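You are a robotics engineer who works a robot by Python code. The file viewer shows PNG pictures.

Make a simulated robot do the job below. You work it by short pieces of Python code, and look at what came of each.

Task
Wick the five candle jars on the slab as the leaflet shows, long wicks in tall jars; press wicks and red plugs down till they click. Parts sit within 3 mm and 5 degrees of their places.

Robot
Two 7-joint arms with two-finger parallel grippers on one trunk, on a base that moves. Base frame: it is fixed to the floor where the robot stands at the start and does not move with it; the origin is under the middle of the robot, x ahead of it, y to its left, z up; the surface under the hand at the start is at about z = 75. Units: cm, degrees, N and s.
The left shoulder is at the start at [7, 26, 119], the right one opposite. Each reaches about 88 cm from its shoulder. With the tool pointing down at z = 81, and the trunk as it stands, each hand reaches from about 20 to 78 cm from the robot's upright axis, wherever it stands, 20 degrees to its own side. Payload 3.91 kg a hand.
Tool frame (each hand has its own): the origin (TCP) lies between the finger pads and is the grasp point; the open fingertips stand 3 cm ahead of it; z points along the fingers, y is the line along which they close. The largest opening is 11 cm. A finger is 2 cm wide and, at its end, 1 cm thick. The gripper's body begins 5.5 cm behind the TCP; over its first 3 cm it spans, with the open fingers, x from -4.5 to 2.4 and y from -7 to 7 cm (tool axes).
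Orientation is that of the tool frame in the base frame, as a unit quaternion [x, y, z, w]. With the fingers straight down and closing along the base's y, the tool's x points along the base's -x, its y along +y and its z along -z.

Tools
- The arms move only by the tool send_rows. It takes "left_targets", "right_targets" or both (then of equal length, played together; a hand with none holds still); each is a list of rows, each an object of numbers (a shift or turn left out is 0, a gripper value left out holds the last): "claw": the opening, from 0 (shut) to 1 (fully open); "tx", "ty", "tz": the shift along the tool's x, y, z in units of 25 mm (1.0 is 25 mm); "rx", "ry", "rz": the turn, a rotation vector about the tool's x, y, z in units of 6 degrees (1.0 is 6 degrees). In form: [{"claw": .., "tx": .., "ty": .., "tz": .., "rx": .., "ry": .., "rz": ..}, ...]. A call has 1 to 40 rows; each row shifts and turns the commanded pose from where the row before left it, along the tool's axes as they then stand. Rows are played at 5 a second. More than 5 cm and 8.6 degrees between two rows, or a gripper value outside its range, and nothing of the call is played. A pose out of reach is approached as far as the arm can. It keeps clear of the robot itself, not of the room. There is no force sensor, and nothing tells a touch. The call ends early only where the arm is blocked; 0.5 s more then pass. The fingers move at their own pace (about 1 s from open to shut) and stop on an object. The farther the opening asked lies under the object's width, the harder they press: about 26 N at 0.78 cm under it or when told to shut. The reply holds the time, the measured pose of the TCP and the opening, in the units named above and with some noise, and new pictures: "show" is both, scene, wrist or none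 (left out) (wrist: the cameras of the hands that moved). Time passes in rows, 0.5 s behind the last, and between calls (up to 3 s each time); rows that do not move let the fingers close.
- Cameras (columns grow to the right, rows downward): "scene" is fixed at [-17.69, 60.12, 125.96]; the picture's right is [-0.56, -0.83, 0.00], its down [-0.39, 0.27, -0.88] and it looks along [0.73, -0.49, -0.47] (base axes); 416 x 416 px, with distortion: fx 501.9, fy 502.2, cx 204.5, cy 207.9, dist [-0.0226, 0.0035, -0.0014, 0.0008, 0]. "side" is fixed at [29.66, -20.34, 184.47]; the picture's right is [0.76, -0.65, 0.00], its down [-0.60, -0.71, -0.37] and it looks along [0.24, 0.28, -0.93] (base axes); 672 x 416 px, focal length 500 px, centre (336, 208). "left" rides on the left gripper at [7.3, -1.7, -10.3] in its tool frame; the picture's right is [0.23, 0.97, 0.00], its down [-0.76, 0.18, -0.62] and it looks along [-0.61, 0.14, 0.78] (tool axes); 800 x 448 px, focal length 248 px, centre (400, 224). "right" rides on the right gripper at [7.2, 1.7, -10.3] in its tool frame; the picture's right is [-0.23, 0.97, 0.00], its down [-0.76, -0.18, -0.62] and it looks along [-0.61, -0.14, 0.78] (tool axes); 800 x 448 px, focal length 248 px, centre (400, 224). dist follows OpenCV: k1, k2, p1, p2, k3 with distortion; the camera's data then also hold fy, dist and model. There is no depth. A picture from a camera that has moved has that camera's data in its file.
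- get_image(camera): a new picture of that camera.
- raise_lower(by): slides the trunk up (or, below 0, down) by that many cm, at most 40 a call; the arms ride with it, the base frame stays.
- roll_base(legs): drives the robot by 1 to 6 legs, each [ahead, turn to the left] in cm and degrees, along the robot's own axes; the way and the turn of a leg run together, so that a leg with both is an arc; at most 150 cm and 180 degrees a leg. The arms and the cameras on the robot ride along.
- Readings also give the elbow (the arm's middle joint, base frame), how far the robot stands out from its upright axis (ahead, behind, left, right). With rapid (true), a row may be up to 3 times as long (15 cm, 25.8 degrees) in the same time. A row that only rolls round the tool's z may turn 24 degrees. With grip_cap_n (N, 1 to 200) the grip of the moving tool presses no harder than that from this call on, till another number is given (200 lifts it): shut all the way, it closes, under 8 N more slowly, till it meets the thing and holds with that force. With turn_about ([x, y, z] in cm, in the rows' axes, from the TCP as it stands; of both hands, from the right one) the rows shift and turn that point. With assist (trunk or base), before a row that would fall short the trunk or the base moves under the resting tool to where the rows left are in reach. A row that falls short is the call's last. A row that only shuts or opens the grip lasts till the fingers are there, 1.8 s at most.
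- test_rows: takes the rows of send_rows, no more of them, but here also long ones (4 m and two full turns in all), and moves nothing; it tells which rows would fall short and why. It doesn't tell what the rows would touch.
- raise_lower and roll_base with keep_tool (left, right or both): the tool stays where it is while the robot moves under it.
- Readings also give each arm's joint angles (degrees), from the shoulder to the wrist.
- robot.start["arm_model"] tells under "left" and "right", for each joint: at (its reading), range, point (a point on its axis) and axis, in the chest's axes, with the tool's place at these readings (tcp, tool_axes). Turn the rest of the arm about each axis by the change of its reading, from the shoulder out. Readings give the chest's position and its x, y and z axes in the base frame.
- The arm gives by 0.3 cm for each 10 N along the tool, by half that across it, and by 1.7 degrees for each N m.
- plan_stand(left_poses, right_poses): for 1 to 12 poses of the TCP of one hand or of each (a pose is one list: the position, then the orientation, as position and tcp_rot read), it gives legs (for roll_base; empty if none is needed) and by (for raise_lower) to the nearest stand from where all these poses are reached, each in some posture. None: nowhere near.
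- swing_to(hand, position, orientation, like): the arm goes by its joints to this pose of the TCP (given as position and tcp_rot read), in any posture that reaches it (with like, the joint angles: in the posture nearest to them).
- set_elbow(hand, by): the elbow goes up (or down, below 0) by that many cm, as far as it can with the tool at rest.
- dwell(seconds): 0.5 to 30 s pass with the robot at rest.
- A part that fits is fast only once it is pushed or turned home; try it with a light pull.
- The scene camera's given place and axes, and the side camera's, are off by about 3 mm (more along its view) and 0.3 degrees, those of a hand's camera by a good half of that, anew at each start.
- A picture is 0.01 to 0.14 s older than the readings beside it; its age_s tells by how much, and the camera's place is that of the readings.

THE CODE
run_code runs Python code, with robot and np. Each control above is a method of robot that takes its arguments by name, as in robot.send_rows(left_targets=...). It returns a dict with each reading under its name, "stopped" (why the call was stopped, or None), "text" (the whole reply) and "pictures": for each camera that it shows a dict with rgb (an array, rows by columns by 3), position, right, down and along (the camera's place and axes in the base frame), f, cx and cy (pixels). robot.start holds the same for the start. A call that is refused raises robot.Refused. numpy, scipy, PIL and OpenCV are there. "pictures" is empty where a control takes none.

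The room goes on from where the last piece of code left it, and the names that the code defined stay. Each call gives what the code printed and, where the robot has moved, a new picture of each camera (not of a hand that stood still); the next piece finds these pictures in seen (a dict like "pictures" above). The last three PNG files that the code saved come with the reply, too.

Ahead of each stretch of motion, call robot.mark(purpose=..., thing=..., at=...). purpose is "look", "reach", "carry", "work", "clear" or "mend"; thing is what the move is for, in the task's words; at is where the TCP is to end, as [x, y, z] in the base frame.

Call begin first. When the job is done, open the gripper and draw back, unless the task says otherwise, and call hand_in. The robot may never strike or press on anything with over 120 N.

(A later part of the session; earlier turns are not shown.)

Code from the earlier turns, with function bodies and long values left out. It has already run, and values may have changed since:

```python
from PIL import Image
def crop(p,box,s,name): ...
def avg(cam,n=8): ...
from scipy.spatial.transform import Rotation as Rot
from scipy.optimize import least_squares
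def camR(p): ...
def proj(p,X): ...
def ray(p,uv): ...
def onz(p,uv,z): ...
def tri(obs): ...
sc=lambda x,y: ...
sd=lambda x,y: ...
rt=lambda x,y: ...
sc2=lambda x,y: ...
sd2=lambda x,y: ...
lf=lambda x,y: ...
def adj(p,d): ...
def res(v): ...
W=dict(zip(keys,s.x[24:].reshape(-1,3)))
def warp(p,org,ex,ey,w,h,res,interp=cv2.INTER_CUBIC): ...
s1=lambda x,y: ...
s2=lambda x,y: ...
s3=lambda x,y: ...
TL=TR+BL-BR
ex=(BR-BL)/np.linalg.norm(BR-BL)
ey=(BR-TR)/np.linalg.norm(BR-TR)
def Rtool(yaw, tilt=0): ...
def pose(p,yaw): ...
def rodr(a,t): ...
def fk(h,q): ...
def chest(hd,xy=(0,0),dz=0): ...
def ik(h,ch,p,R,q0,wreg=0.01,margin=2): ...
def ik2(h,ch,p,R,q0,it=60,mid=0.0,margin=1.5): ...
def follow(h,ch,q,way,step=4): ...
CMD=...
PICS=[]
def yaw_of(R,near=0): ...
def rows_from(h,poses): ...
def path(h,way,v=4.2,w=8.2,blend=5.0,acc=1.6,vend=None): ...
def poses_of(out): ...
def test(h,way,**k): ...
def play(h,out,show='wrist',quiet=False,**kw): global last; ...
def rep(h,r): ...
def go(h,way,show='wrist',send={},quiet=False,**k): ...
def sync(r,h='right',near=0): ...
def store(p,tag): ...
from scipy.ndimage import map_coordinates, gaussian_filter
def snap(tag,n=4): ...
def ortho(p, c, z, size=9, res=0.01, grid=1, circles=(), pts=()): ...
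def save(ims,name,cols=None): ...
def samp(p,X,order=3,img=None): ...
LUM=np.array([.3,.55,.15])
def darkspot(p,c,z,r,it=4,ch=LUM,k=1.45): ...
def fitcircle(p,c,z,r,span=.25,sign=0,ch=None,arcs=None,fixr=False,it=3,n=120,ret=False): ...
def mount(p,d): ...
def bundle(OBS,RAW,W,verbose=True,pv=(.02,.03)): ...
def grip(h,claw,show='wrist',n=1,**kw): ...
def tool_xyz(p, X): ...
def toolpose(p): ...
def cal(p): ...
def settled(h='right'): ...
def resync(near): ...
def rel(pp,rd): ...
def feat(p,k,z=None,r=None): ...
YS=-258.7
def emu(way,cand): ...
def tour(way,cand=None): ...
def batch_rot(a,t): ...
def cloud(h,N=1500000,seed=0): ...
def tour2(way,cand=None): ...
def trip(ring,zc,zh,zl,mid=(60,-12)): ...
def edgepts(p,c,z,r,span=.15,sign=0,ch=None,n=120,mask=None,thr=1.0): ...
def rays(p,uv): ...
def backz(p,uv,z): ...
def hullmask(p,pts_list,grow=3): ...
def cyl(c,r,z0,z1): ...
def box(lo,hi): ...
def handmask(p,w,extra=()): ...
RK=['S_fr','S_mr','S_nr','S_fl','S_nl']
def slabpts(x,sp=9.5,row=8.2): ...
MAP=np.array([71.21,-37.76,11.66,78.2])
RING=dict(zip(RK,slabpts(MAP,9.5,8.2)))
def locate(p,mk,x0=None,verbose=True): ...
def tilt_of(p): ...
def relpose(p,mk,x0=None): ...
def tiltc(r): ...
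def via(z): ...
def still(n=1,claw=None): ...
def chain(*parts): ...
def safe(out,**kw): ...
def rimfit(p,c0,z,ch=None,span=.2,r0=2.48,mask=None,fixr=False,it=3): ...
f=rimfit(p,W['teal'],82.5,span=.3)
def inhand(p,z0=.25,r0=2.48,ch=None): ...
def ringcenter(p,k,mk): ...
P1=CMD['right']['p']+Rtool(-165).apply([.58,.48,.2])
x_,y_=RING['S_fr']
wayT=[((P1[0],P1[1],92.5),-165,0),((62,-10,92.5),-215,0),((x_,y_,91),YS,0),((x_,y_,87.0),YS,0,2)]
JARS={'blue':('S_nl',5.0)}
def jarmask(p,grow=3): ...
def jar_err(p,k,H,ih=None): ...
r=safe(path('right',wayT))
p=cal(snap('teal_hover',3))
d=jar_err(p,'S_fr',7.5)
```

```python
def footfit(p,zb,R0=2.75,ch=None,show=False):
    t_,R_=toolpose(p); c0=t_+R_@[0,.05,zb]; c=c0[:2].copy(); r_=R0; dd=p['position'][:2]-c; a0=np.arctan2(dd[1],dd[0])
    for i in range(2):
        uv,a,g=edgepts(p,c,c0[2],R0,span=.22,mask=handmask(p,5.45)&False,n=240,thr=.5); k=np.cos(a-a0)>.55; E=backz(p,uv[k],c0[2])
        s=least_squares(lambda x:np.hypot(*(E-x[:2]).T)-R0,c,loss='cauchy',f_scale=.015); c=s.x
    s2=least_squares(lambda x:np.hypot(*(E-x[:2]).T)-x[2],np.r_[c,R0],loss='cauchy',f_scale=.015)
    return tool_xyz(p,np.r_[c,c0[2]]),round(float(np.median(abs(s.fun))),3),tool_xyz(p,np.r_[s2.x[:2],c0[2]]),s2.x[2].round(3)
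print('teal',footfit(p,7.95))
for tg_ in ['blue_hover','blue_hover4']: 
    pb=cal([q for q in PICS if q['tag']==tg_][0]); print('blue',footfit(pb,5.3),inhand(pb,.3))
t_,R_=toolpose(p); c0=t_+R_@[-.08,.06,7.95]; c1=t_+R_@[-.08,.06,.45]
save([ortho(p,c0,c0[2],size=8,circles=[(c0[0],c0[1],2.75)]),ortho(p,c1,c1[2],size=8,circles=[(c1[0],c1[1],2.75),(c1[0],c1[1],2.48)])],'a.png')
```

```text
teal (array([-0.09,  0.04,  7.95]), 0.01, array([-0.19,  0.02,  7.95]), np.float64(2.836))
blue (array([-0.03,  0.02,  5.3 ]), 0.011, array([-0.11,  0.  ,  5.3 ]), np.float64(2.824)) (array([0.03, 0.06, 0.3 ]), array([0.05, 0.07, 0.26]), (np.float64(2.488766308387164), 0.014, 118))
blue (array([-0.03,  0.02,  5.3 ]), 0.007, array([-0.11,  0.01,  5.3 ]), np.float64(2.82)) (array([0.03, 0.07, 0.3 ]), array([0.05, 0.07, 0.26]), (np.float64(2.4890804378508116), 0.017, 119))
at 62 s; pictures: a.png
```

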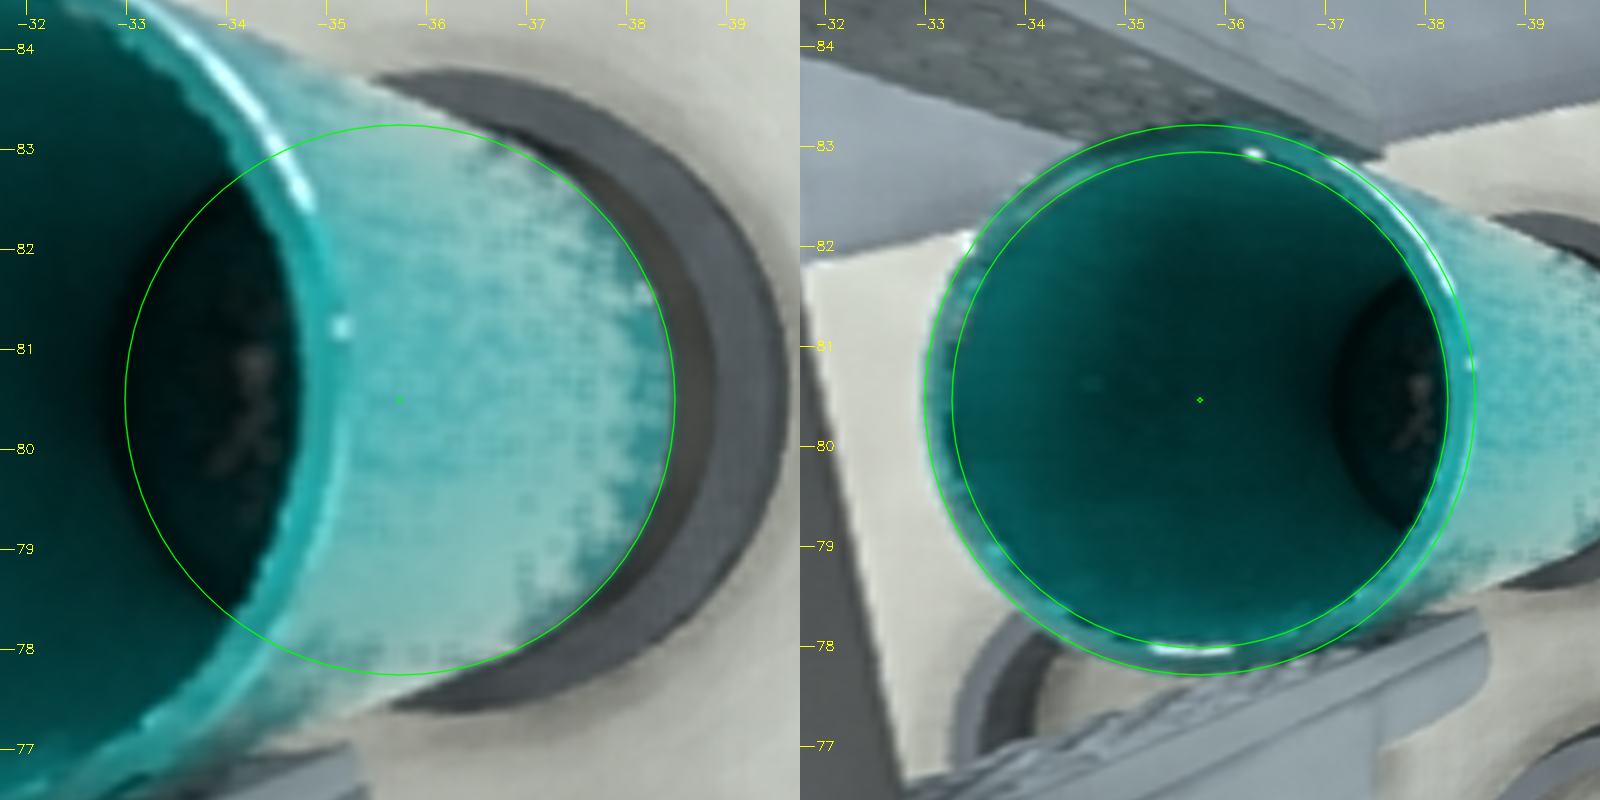

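```python
def lower(d,extra=.1,v=.7,first=.5):
    P0=CMD['right']['p'].copy(); y=CMD['right']['yaw']
    return safe(path('right',[(P0+[d[0],d[1],-first],y,None),(P0+[d[0],d[1],d[2]-extra],y,None)],v=v,blend=.25,acc=.5))
r=lower(d,.15)
p=cal(snap('teal_down',3)); d=jar_err(p,'S_fr',7.5); print(tiltc(r))
```

```text
t 63.3 pos [80.42, -36.03, 84.88] err [-0.18 -0.09  0.18] rot err [ 0.03 -0.32  0.06] w 5.47 q [  46   87 -104   35  -46   42   17] elb [ 57 -28 120] cz 123.69
slab [71.301, -37.782, 11.624, 78.078] res 0.007 n 499
in hand [-0.08  0.05  0.45] ring - jar bottom [ 0.02 -0.05 -0.02] true-cmd [-0.07  0.07  0.3 ] tilt [ 0.06 -0.22  0.01]
(0.0, -0.0005)
at 63 s; pictures: scene, right, side
```

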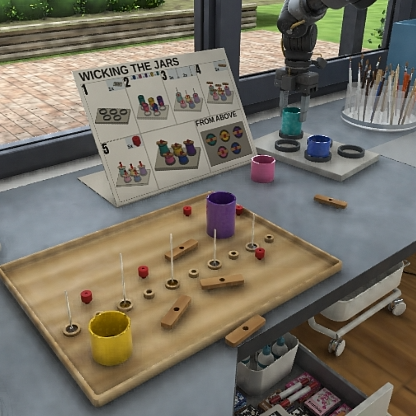

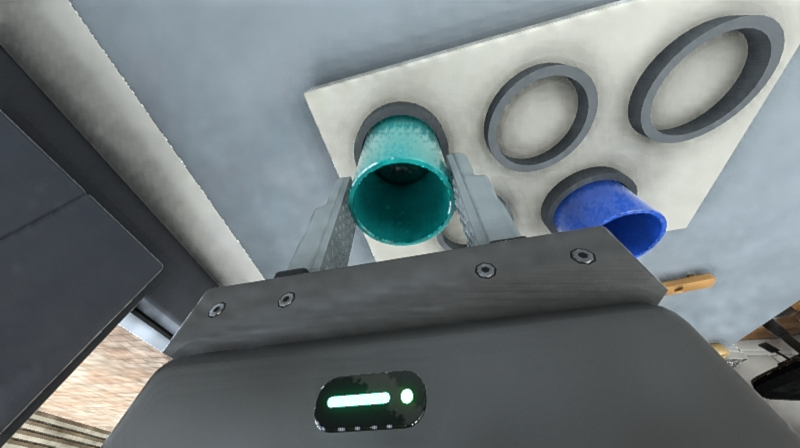

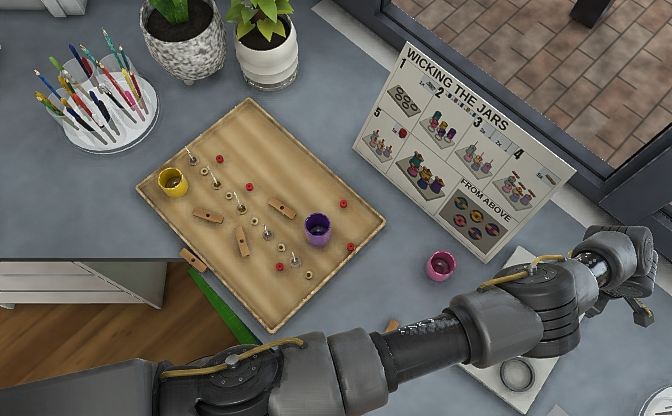

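```python
JARS['teal']=('S_fr',7.5)
CMD['right']['p']=CMD['right']['p']+[-.04,0,.08]
P0=CMD['right']['p'].copy(); x_,y_=W['yellow'][:2]
robot.mark(purpose='clear',thing='teal jar',at=[P0[0],P0[1],90])
r=safe(still(1,.68),show='none',quiet=True)
robot.mark(purpose='reach',thing='yellow jar',at=[x_,y_,80.8])
r=safe(path('right',[((P0[0],P0[1],91),YS,None),((60,-8,91),-215,None),((x_,y_,91),-176,.7),((x_,y_,80.8),-176,.7,2.0)],blend=4))
p=cal(snap('yellow_open',3)); print(toolpose(p)[0],tilt_of(p),tiltc(r))
f=rimfit(p,W['yellow'],80.45,span=.3); print(f,tool_xyz(p,np.r_[f[0],80.45]))
```

```text
t 70.8 pos [32.47, 41.05, 80.77] err [-0.03 -0.11 -0.03] rot err [0.   0.   0.01] w 7.56 q [  83    2 -118   57  -62    8   27] elb [ 38  20 117] cz 123.84
[32.49 41.03 80.72] [-0.03  0.13  0.19] (-0.0002, -0.0001)
(array([32.52, 41.15]), np.float64(2.5529234850973026), 0.015, 120) [ 0.04 -0.12  0.27]
at 71 s; pictures: scene, right, side
```

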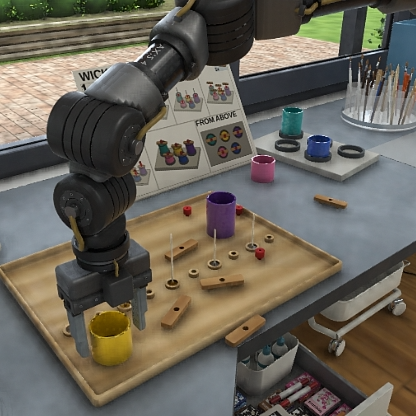

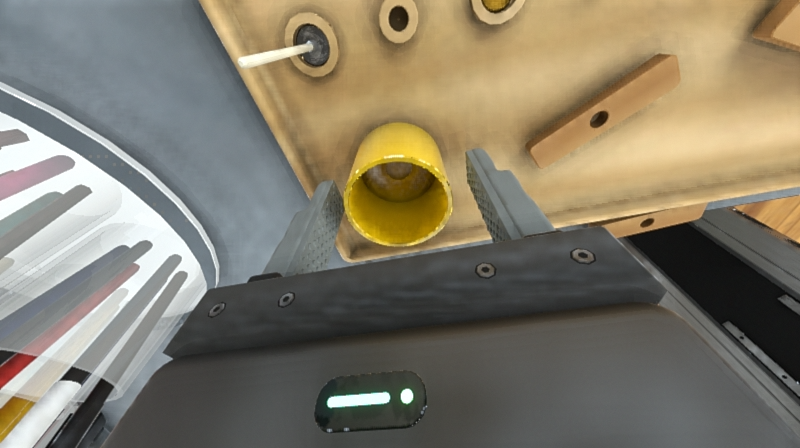

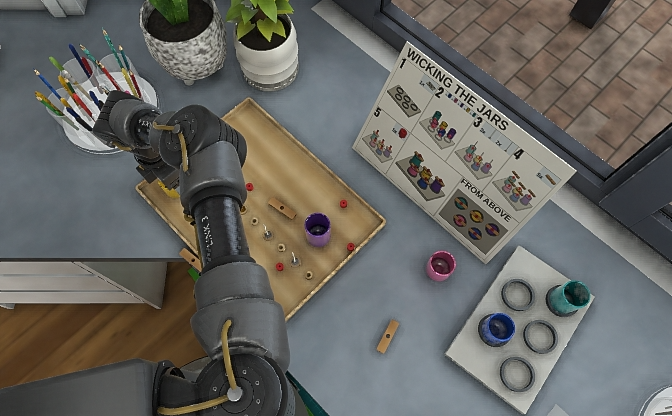

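```python
crop(p,(225,0,470,260),5.5,'a.png')
r=safe(still(1,0.),show='none')
P1=CMD['right']['p'].copy(); x_,y_=RING['S_mr']
robot.mark(purpose='carry',thing='yellow jar',at=[x_,y_,82.4])
r=safe(path('right',[((P1[0],P1[1],93),-176,0),((58,-8,92.5),-215,0),((x_,y_,91),YS,0),((x_,y_,84.5),YS,0,2)],blend=4))
p=cal(snap('yellow_hover',3)); ff=footfit(p,5.33); print(ff,inhand(p,.33)); d=jar_err(p,'S_mr',5,ff[0]-[0,0,5])
```

```text
t 72.0 pos [32.48, 41.04, 80.73] err [-0.02 -0.12 -0.07] rot err [0.   0.   0.01] w 5.53 q [  83    2 -118   56  -62    8   27] elb [ 38  20 118] cz 123.84
t 78.4 pos [71.23, -37.82, 84.44] err [ 0.02 -0.06 -0.06] rot err [ 0.03 -0.32 -0.02] w 5.53 q [  80  108 -121   70  -52   16   18] elb [ 51 -39 124] cz 123.86
(array([0.1 , 0.05, 5.33]), 0.013, array([-0.02,  0.02,  5.33]), np.float64(2.863)) (array([0.06, 0.04, 0.33]), array([0.16, 0.06, 0.19]), (np.float64(2.513823027044724), 0.015, 120))
slab [71.334, -37.766, 11.553, 78.043] res 0.007 n 296
in hand [0.1  0.05 0.33] ring - jar bottom [-0.02  0.03 -2.18] true-cmd [0.03 0.08 0.03] tilt [ 0.01 -0.3  -0.07]
at 78 s; pictures: scene, right, side, a.png
```

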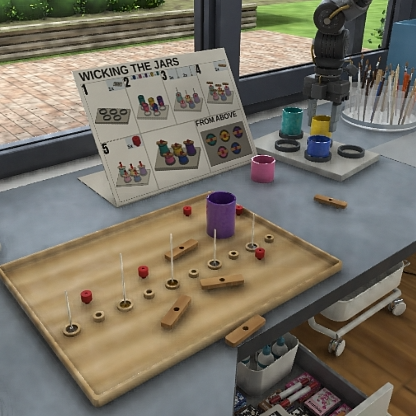

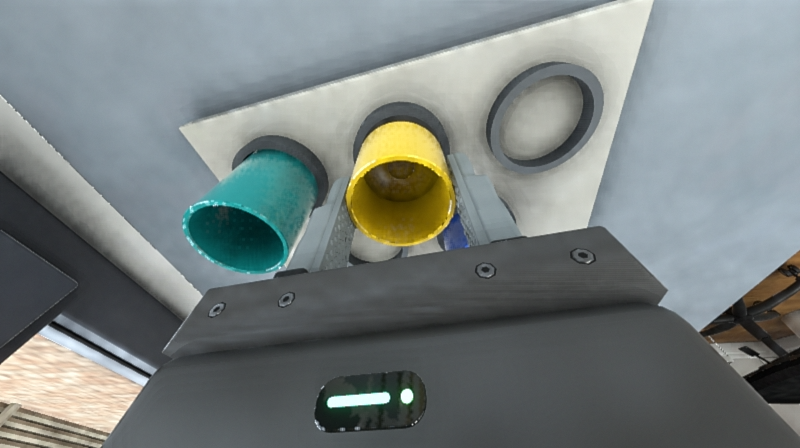

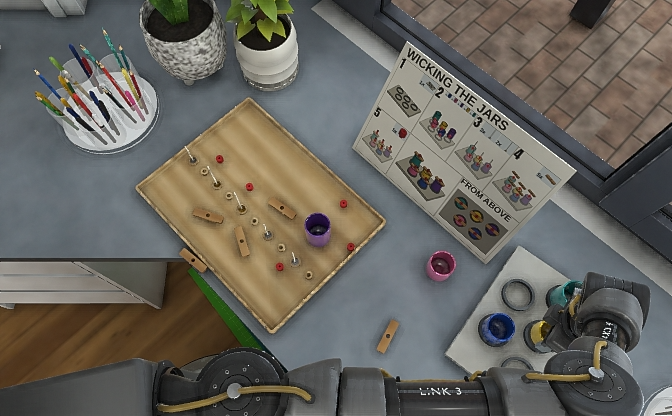

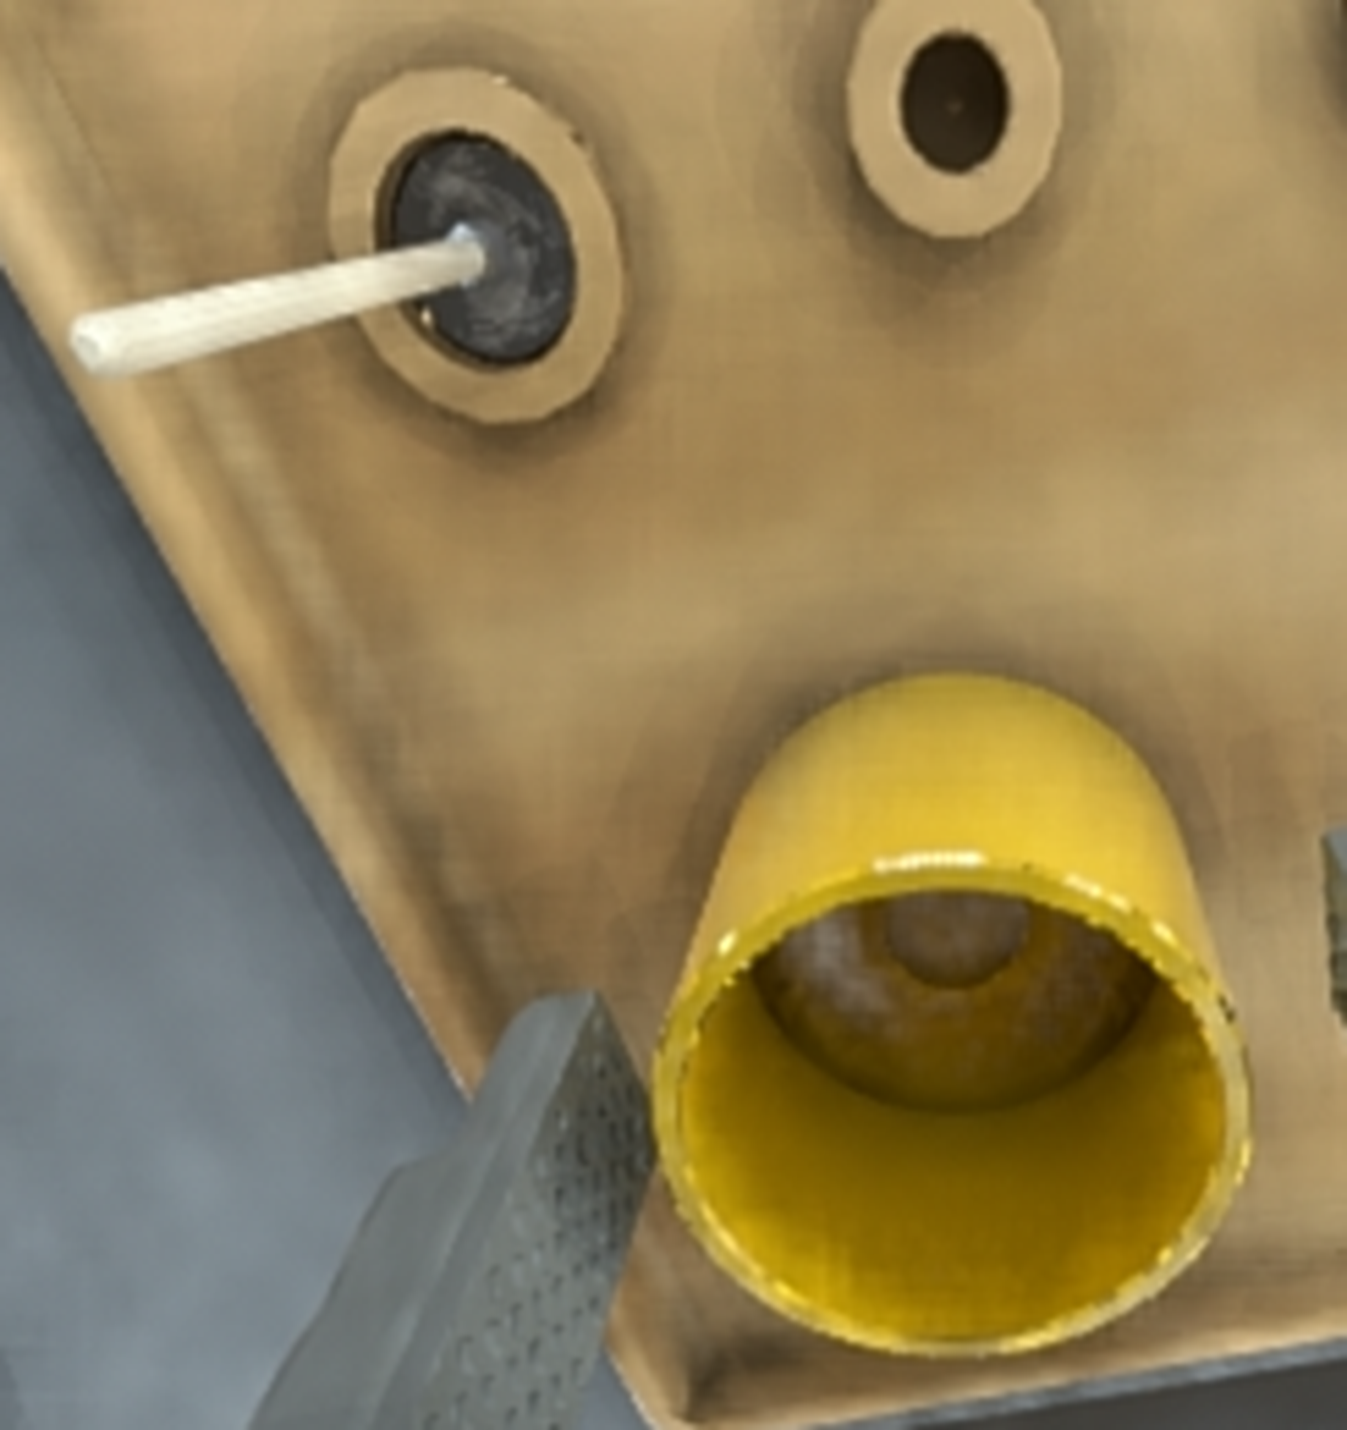

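```python
r=lower(d,.15)
p=cal(snap('yellow_down',3)); d=jar_err(p,'S_mr',5,np.array([.08,.05,.33]))
assert abs(d[2])<.2
JARS['yellow']=('S_mr',5.0)
P0=CMD['right']['p'].copy(); x_,y_=W['purple'][:2]
robot.mark(purpose='clear',thing='yellow jar',at=[P0[0],P0[1],90])
r=safe(still(1,.64),show='none',quiet=True)
robot.mark(purpose='reach',thing='purple jar',at=[x_,y_,83.3])
r=safe(path('right',[((P0[0],P0[1],91),YS,None),((58,-10,91),-222,None),((x_,y_,90.5),-195,.7),((x_,y_,83.3),-195,.7,2.0)],blend=4))
p=cal(snap('purple_open',3)); print(toolpose(p)[0],tilt_of(p),tiltc(r))
f=rimfit(p,W['purple'],82.95,span=.3); print(f,tool_xyz(p,np.r_[f[0],82.95]))
```

```text
t 79.6 pos [71.2, -37.78, 82.17] err [ 0.01 -0.05 -0.  ] rot err [ 0.03 -0.32 -0.02] w 5.53 q [  83  105 -130   68  -46   18   20] elb [ 52 -38 123] cz 123.86
slab [71.268, -37.768, 11.548, 78.135] res 0.007 n 258
in hand [0.08 0.05 0.33] ring - jar bottom [-0.06 -0.    0.11] true-cmd [0.09 0.06 0.06] tilt [ 0.05 -0.27 -0.04]
t 84.9 pos [50.58, 9.98, 83.29] err [ 0.07 -0.03 -0.01] rot err [ 0.1  -0.13 -0.17] w 7.72 q [  83   60 -112  113  -65  -14   38] elb [ 60  -9 120] cz 123.66
[50.58 10.18 83.24] [ 0.1  -0.07 -0.15] (-0.0001, 0.0001)
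(array([50.66, 10.02]), np.float64(2.4825192864929604), 0.017, 120) [0.11 0.13 0.29]
at 85 s; pictures: scene, right, side
```

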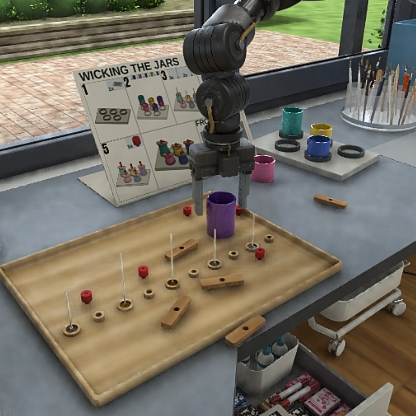

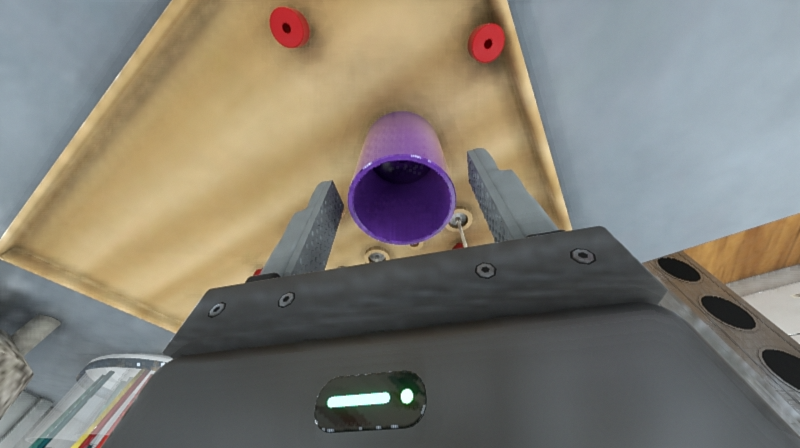

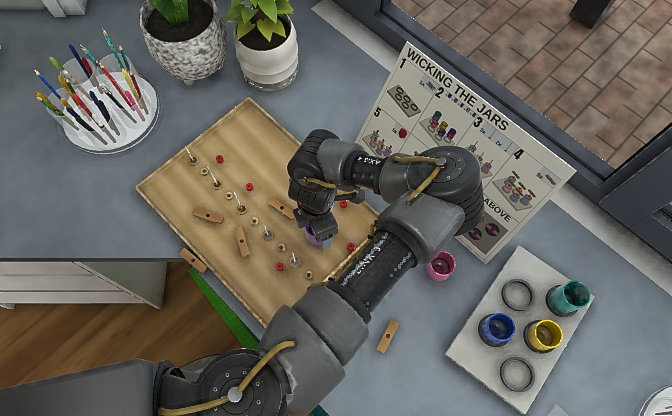

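```python
r=safe(still(1,0.),show='none')
P1=CMD['right']['p'].copy(); x_,y_=RING['S_nr']
robot.mark(purpose='carry',thing='purple jar',at=[x_,y_,84.9])
r=safe(path('right',[((P1[0],P1[1],91.5),-195,0),((57,-15,92),-228,0),((x_,y_,92),YS,0),((x_,y_,87),YS,0,2)],blend=3.5))
p=cal(snap('purple_hover',3)); ff=footfit(p,7.85); print(ff,inhand(p,.35)); d=jar_err(p,'S_nr',7.5,ff[0]-[0,0,7.5])
```

```text
t 86.1 pos [50.6, 9.99, 83.28] err [ 0.09 -0.02 -0.02] rot err [ 0.11 -0.01 -0.17] w 5.56 q [  83   60 -112  113  -65  -14   38] elb [ 60  -9 120] cz 123.66
t 90.2 pos [62.05, -39.82, 86.88] err [ 0.14 -0.14 -0.12] rot err [-0.04 -0.41  0.22] w 5.56 q [  80  124 -114   92  -57    4   18] elb [ 43 -46 126] cz 123.69
(array([0.02, 0.06, 7.85]), 0.01, array([-0.07,  0.05,  7.85]), np.float64(2.835)) (array([0.07, 0.06, 0.35]), array([0.08, 0.06, 0.35]), (np.float64(2.4802989417721553), 0.013, 120))
slab [71.385, -37.703, 11.676, 78.14] res 0.013 n 121
in hand [0.02 0.06 0.35] ring - jar bottom [-0.07  0.03 -2.09] true-cmd [ 0.08 -0.01 -0.04] tilt [ 0.11 -0.38  0.27]
at 90 s; pictures: scene, right, side
```

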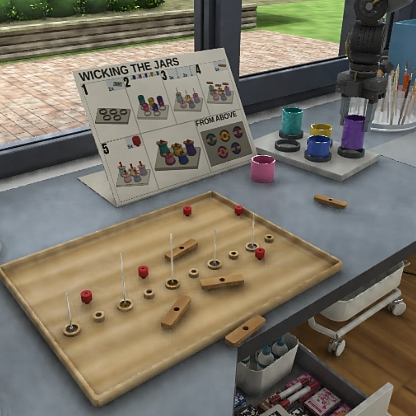

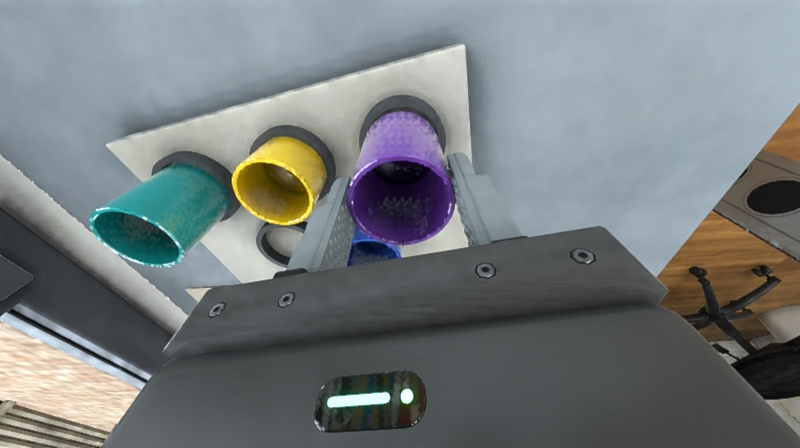

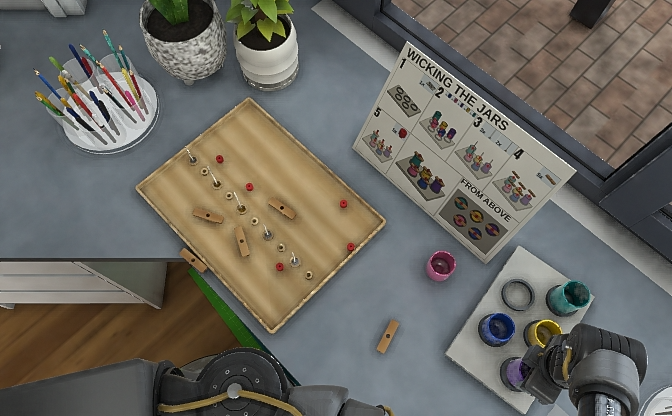

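```python
def linepts(p,a,b,span=.25,n=60,mask=None,thr=1.5,sign=0):
    a,b=np.array(a,float),np.array(b,float); u=(b-a)/np.linalg.norm(b-a); nn=np.array([u[1],-u[0],0]); s=np.linspace(-span,span,41)
    B=a+np.linspace(.04,.96,n)[:,None]*(b-a); X=B[:,None,:]+s[None,:,None]*nn
    uv=proj(p,B); H_,W_=p['rgb'].shape[:2]; ok=(uv[:,0]>5)&(uv[:,0]<W_-5)&(uv[:,1]>5)&(uv[:,1]<H_-5)&((B-p['position'])@p['along']>1)
    if mask is not None: ok&=~mask[np.clip(uv[:,1].astype(int),0,H_-1),np.clip(uv[:,0].astype(int),0,W_-1)]
    v=samp(p,X); g=np.gradient(gaussian_filter(v,(0,1.5,0),mode='nearest'),axis=1)/(s[1]-s[0])/100
    g=np.linalg.norm(g,axis=2)/1.7 if sign==0 else g@LUM*sign
    j=np.argmax(g,1); gm=g.max(1); ok&=(j>2)&(j<38)&(gm>thr)
    w=np.clip(g-.65*gm[:,None],0,None)*(np.abs(np.arange(41)[None]-j[:,None])<10); e=(w*s).sum(1)/(w.sum(1)+1e-9)
    return proj(p,B+e[:,None]*nn)[ok]
def s2w(x,L):
    c,s=np.cos(np.radians(x[2])),np.sin(np.radians(x[2])); return x[:2]+np.array(L,float)@np.array([[c,s],[-s,c]])
def w2s(x,P_):
    c,s=np.cos(np.radians(x[2])),np.sin(np.radians(x[2])); return (P_-x[:2])@np.array([[c,-s],[s,c]])
SL=np.array([14.,13.0,-14.,-4.6])  # +u, +v, -u, -v edges
def slabedges(p,x,mk,span=.25,SL_=None):
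    e=SL if SL_ is None else SL_; cs=s2w(x,[[e[0],e[3]],[e[0],e[1]],[e[2],e[1]],[e[2],e[3]]]); cs=np.c_[cs,np.full(4,x[3]-1.18)]
    return [linepts(p,cs[i],cs[(i+1)%4],span=span,mask=mk,sign=-1,thr=.8) for i in range(4)]
for tg_,H in [('blue_hover',5),('blue_hover4',5),('teal_hover',7.5),('yellow_hover',5)]:
    pb=cal([q for q in PICS if q['tag']==tg_][0]); mk=handmask(pb,5.4,[cyl((0,0),2.9,0,H+.4)])|(jarmask(pb,5) if 'blue' not in tg_ else False); x=locate(pb,mk)
    E=slabedges(pb,x,mk,span=.9); print([ (np.median(w2s(x,backz(pb,e,x[3]-1.18))[:,i%2]).round(3),np.std(w2s(x,backz(pb,e,x[3]-1.18))[:,i%2]).round(3),len(e)) if len(e)>3 else None for i,e in enumerate(E)])
```

```text
slab [71.203, -37.781, 11.658, 78.248] res 0.007 n 722
[None, (np.float64(13.622), np.float64(0.012), 15), None, None]
slab [71.285, -37.858, 11.706, 78.166] res 0.007 n 702
[None, (np.float64(13.62), np.float64(0.012), 13), None, None]
slab [71.298, -37.758, 11.73, 78.095] res 0.007 n 278
[None, None, None, (np.float64(-5.356), np.float64(0.12), 28)]
slab [71.334, -37.768, 11.543, 78.042] res 0.006 n 247
[None, None, None, (np.float64(-5.371), np.float64(0.024), 27)]
at 90 s; pictures: none, as the robot has not moved
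```

```python
SL=np.array([15.,13.61,-15.,-5.39])
for tg_,H in [('blue_hover',5),('blue_hover4',5),('teal_hover',7.5),('yellow_hover',5)]:
    pb=cal([q for q in PICS if q['tag']==tg_][0]); mk=handmask(pb,5.4,[cyl((0,0),2.9,0,H+.4)])|(jarmask(pb,5) if 'blue' not in tg_ else False); x=locate(pb,mk,verbose=False)
    E=slabedges(pb,x,mk,span=.4); print([ (np.median(w2s(x,backz(pb,e,x[3]-1.18))[:,i%2]).round(3).item(),np.std(w2s(x,backz(pb,e,x[3]-1.18))[:,i%2]).round(3).item(),len(e)) if len(e)>3 else None for i,e in enumerate(E)])
```

```text
[(14.872, 0.017, 58), (13.618, 0.017, 15), (-14.903, 0.009, 35), None]
[(14.865, 0.021, 55), (13.613, 0.011, 14), (-14.909, 0.009, 36), None]
[(14.954, 0.013, 23), None, (-14.846, 0.008, 53), (-5.388, 0.066, 37)]
[(14.904, 0.006, 11), None, (-14.894, 0.012, 51), (-5.382, 0.071, 57)]
at 90 s; pictures: none, as the robot has not moved
```

```python
SL=np.array([14.9,13.615,-14.89,-5.385])
def locate(p,mk,x0=None,verbose=True):
    x=MAP.copy() if x0 is None else np.array(x0,float)
    for it in range(3):
        Cn=slabpts(x); sp=[.3,.18,.13][it]; E=[(i,j,edgepts(p,Cn[i],x[3],(2.86,3.395)[j],span=min(sp,.25),mask=mk)[0]) for i in range(5) for j in range(2)]
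        L=slabedges(p,x,mk,span=sp*1.3); tg=[SL[0],SL[1],SL[2],SL[3]]
        f=lambda x:np.concatenate([np.hypot(*(backz(p,e,x[3])-slabpts(x)[i]).T)-(2.86,3.395)[j] for i,j,e in E if len(e)]+[w2s(x,backz(p,e,x[3]-1.18))[:,i%2]-tg[i] for i,e in enumerate(L) if len(e)])
        s=least_squares(f,x,loss='cauchy',f_scale=.02); x=s.x
    if verbose: print('slab',np.round(x,3).tolist(),'res %.3f n %d'%(np.median(abs(s.fun)),len(s.fun)))
    return x
d=jar_err(p,'S_nr',7.5,np.array([.04,.06,.35]))
t_,R_=toolpose(p); mk=handmask(p,5.4,[cyl((0,0),2.9,0,7.9)])|jarmask(p,5); x=locate(p,mk); c=slabpts(x)[2]
save([ortho(p,c,x[3],size=9,circles=[(c[0],c[1],2.86),(c[0],c[1],3.395)])],'a.png')
if np.hypot(*d[:2])<.15:
    r=lower(d,.12)
    p=cal(snap('purple_down',3)); d=jar_err(p,'S_nr',7.5,np.array([.04,.06,.35]))
```

```text
slab [71.345, -37.763, 11.695, 78.191] res 0.015 n 239
in hand [0.04 0.06 0.35] ring - jar bottom [-0.12 -0.01 -2.04] true-cmd [ 0.12  0.05 -0.09] tilt [ 0.11 -0.38  0.27]
slab [71.345, -37.763, 11.695, 78.191] res 0.015 n 239
t 91.4 pos [61.86, -39.65, 84.85] err [0.07 0.04 0.01] rot err [-0.04 -0.41  0.31] w 5.56 q [  82  123 -119   90  -55    4   18] elb [ 43 -45 125] cz 123.69
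slab [71.203, -37.87, 11.687, 78.223] res 0.017 n 222
in hand [0.04 0.06 0.35] ring - jar bottom [ 0.   -0.06  0.02] true-cmd [0.14 0.12 0.01] tilt [-0.02 -0.17  0.32]
at 91 s; pictures: scene, right, side, a.png
```

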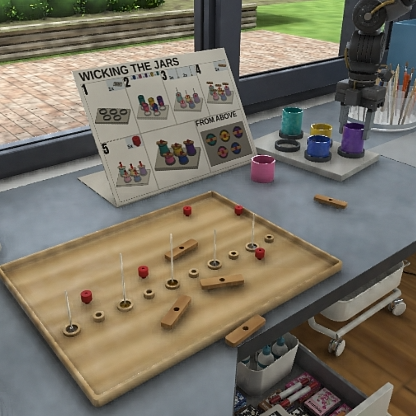

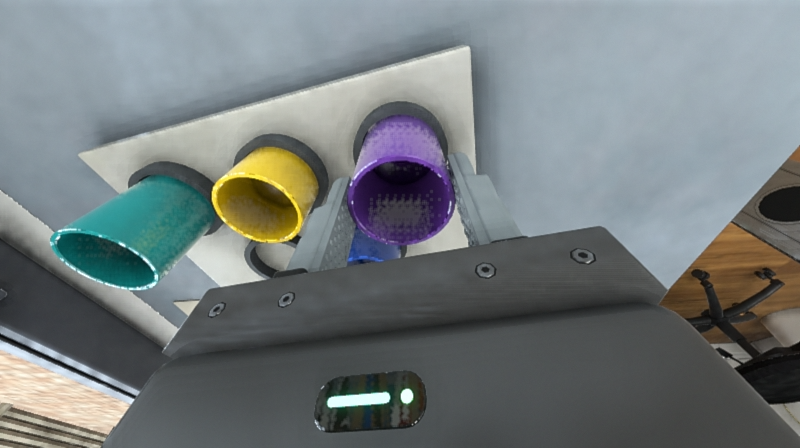

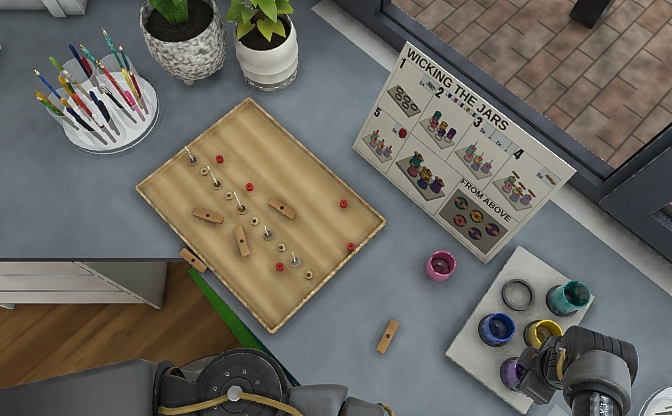

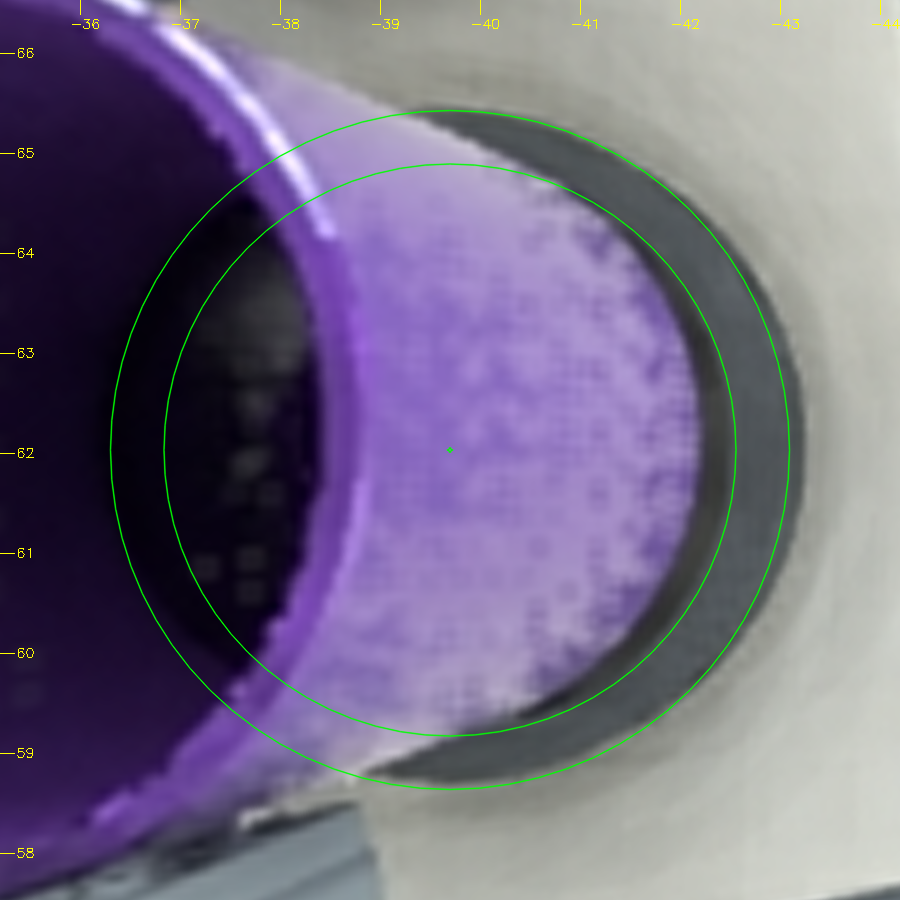

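```python
JARS['purple']=('S_nr',7.5)
def locate(p,mk,x0=None,verbose=True):
    x=MAP.copy() if x0 is None else np.array(x0,float)
    for it in range(3):
        Cn=slabpts(x); sp=[.3,.18,.13][it]; E=[]
        for i in range(5):
            dd=p['position'][:2]-Cn[i]; D=np.linalg.norm(dd); a0=np.arctan2(dd[1],dd[0])
            for dz,sg in((0,-1),(-1.18,1)):
                uv,a,g=edgepts(p,Cn[i],x[3]+dz,3.395,span=min(sp,.25),mask=mk,sign=1); k=sg*(np.cos(a-a0)*D-3.395)>-.3; E.append((i,3.395,dz,uv[k]))
            if RK[i] not in [v[0] for v in JARS.values()]: E.append((i,2.86,0,edgepts(p,Cn[i],x[3],2.86,span=min(sp,.2),mask=mk)[0]))
        L=slabedges(p,x,mk,span=sp*1.3)
        f=lambda x:np.concatenate([np.hypot(*(backz(p,e,x[3]+dz)-slabpts(x)[i]).T)-rr for i,rr,dz,e in E if len(e)]+[w2s(x,backz(p,e,x[3]-1.18))[:,i%2]-SL[i] for i,e in enumerate(L) if len(e)])
        s=least_squares(f,x,loss='cauchy',f_scale=.02); x=s.x
    if verbose: print('slab',np.round(x,3).tolist(),'res %.3f n %d'%(np.median(abs(s.fun)),len(s.fun)))
    return x
d=jar_err(p,'S_nr',7.5,np.array([.04,.06,.35]))
P0=CMD['right']['p'].copy(); x_,y_=W['pink'][:2]
robot.mark(purpose='clear',thing='purple jar',at=[P0[0],P0[1],90])
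r=safe(still(1,.66),show='none',quiet=True)
robot.mark(purpose='reach',thing='pink jar',at=[x_,y_,80.35])
r=safe(path('right',[((P0[0],P0[1],90.5),YS,None),((x_,y_,89),-250,.7),((x_,y_,80.35),-250,.7,2.0)],blend=3))
p=cal(snap('pink_open',3)); print(toolpose(p)[0],tilt_of(p),tiltc(r))
f=rimfit(p,W['pink'],80.02,span=.3); print(f,tool_xyz(p,np.r_[f[0],80.02]))
```

```text
slab [71.242, -37.789, 11.628, 78.179] res 0.017 n 241
in hand [0.04 0.06 0.35] ring - jar bottom [ 0.04  0.03 -0.02] true-cmd [0.11 0.03 0.06] tilt [-0.02 -0.17  0.32]
t 95.2 pos [66.02, -13.47, 80.31] err [ 0.04 -0.11 -0.04] rot err [-0.13 -0.19  0.11] w 7.63 q [  67   90 -106   95  -51   -3   46] elb [ 57 -29 122] cz 123.57
[ 66.2  -13.31  80.31] [ 0.04 -0.    0.19] (0.0, 0.0)
(array([ 66.15, -13.59]), np.float64(2.471474386984753), 0.013, 120) [0.24 0.15 0.29]
at 95 s; pictures: scene, right, side
```

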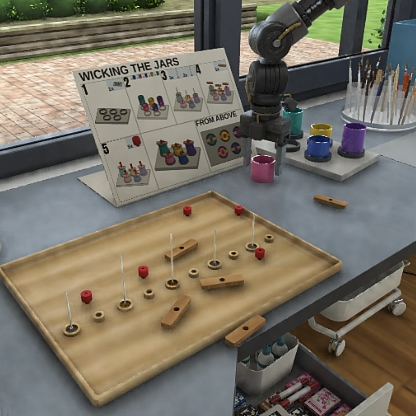

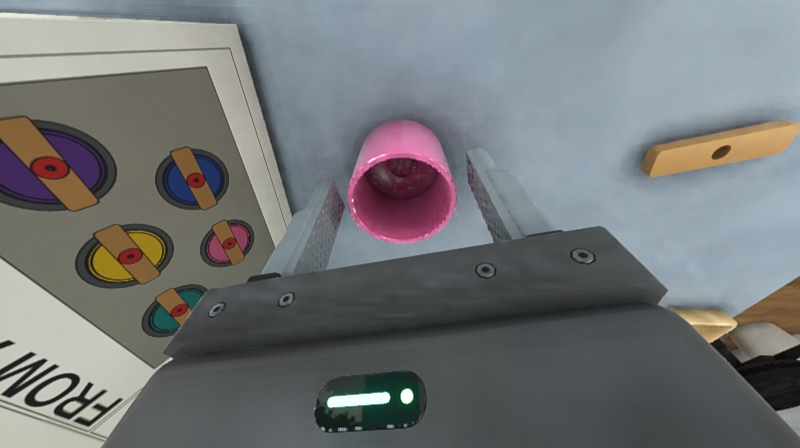

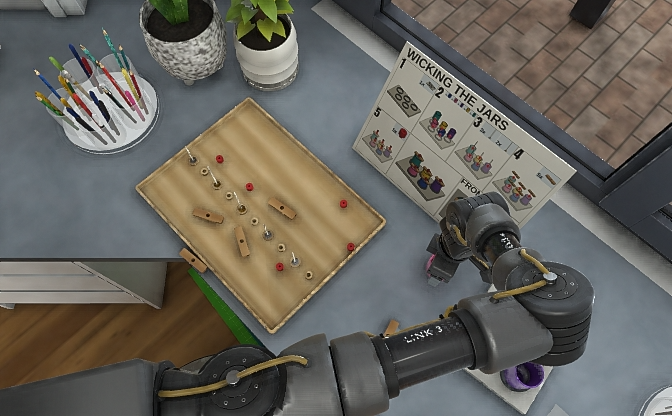

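```python
Image.fromarray(warp(p,TL+ey*16+ex*25+[.3,0,0],ex,ey,16.5,13.5,.015)).save('a.png')
r=safe(still(1,0.),show='none')
P1=CMD['right']['p'].copy(); x_,y_=RING['S_fl']+Rtool(YS).apply([-.22,-.05,0])[:2]
robot.mark(purpose='carry',thing='pink jar',at=[x_,y_,82.4])
r=safe(path('right',[((P1[0],P1[1],88),-250,0),((x_,y_,88),YS,0),((x_,y_,84.5),YS,0,2)],blend=3))
p=cal(snap('pink_hover',3)); ff=footfit(p,5.32); ih=inhand(p,.32); print(ff,ih); ihp=(ff[0]-[0,0,5]+ih[0])/2; d=jar_err(p,'S_fl',5,ihp)
```

```text
t 96.3 pos [66.05, -13.49, 80.27] err [ 0.07 -0.13 -0.08] rot err [-0.07 -0.09  0.11] w 5.48 q [  67   90 -106   95  -51   -3   46] elb [ 57 -29 122] cz 123.57
t 98.7 pos [74.32, -28.66, 84.48] err [ 0.11 -0.12 -0.02] rot err [0.16 0.02 0.15] w 5.48 q [  71   99 -110   71  -53   15   28] elb [ 55 -34 124] cz 123.69
(array([0.14, 0.06, 5.32]), 0.011, array([0.02, 0.03, 5.32]), np.float64(2.861)) (array([0.18, 0.06, 0.32]), array([0.2 , 0.06, 0.29]), (np.float64(2.48675825360375), 0.012, 120))
slab [71.31, -37.84, 11.703, 78.022] res 0.011 n 259
in hand [0.16 0.06 0.32] ring - jar bottom [-0.05 -0.18 -2.2 ] true-cmd [0.08 0.09 0.04] tilt [0.28 0.01 0.1 ]
at 99 s; pictures: scene, right, side, a.png
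```

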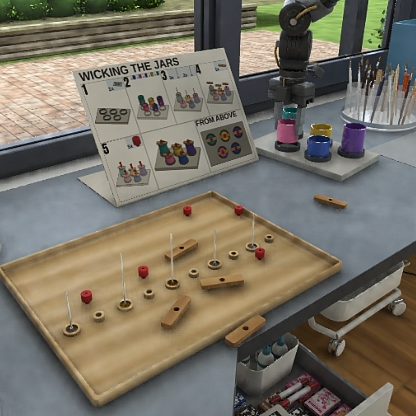

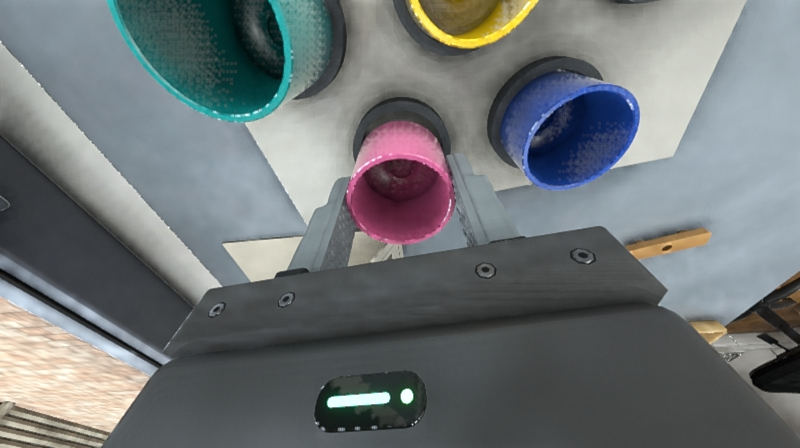

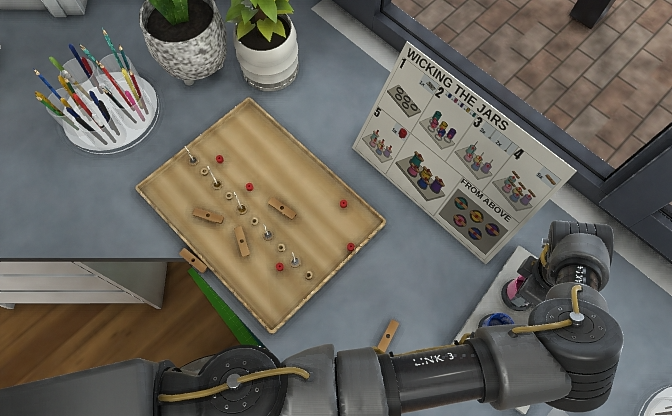

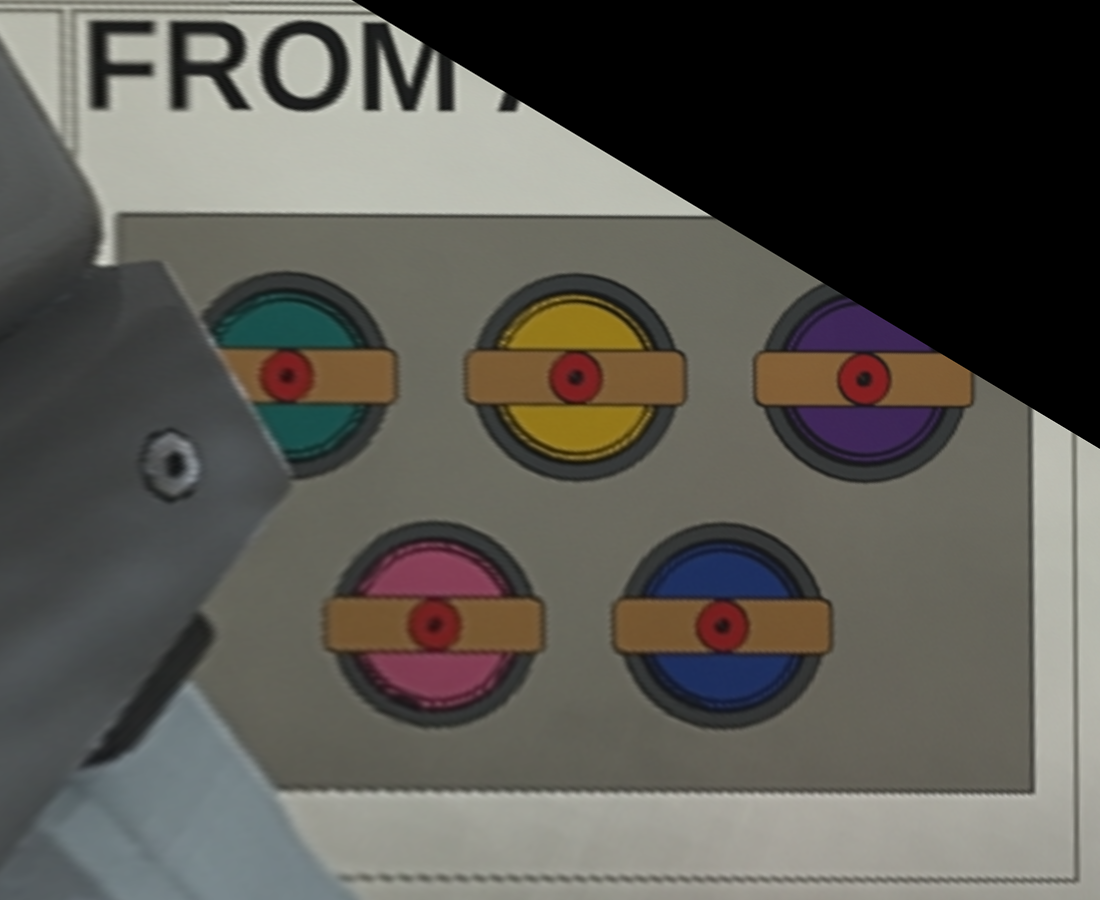

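```python
r=lower(d,.12)
p=cal(snap('pink_down',4)); d=jar_err(p,'S_fl',5,ihp)
pb=cal([q for q in PICS if q['tag']=='pink_open'][0])
save([ortho(pb,onz(pb,(400,170),75.9),75.9,size=6,res=.008,grid=.5),ortho(p,RING['S_fr'],77.9,size=6,res=.008,grid=.5)],'a.png')
```

```text
t 100.0 pos [74.25, -28.94, 82.25] err [ 0.09 -0.22  0.07] rot err [0.16 0.02 0.15] w 5.48 q [  69   96 -115   69  -47   17   30] elb [ 55 -33 123] cz 123.69
slab [71.462, -37.771, 11.738, 78.171] res 0.010 n 211
in hand [0.16 0.06 0.32] ring - jar bottom [0.01 0.09 0.  ] true-cmd [0.06 0.   0.16] tilt [ 0.25 -0.13  0.13]
at 100 s; pictures: scene, right, side, a.png
```

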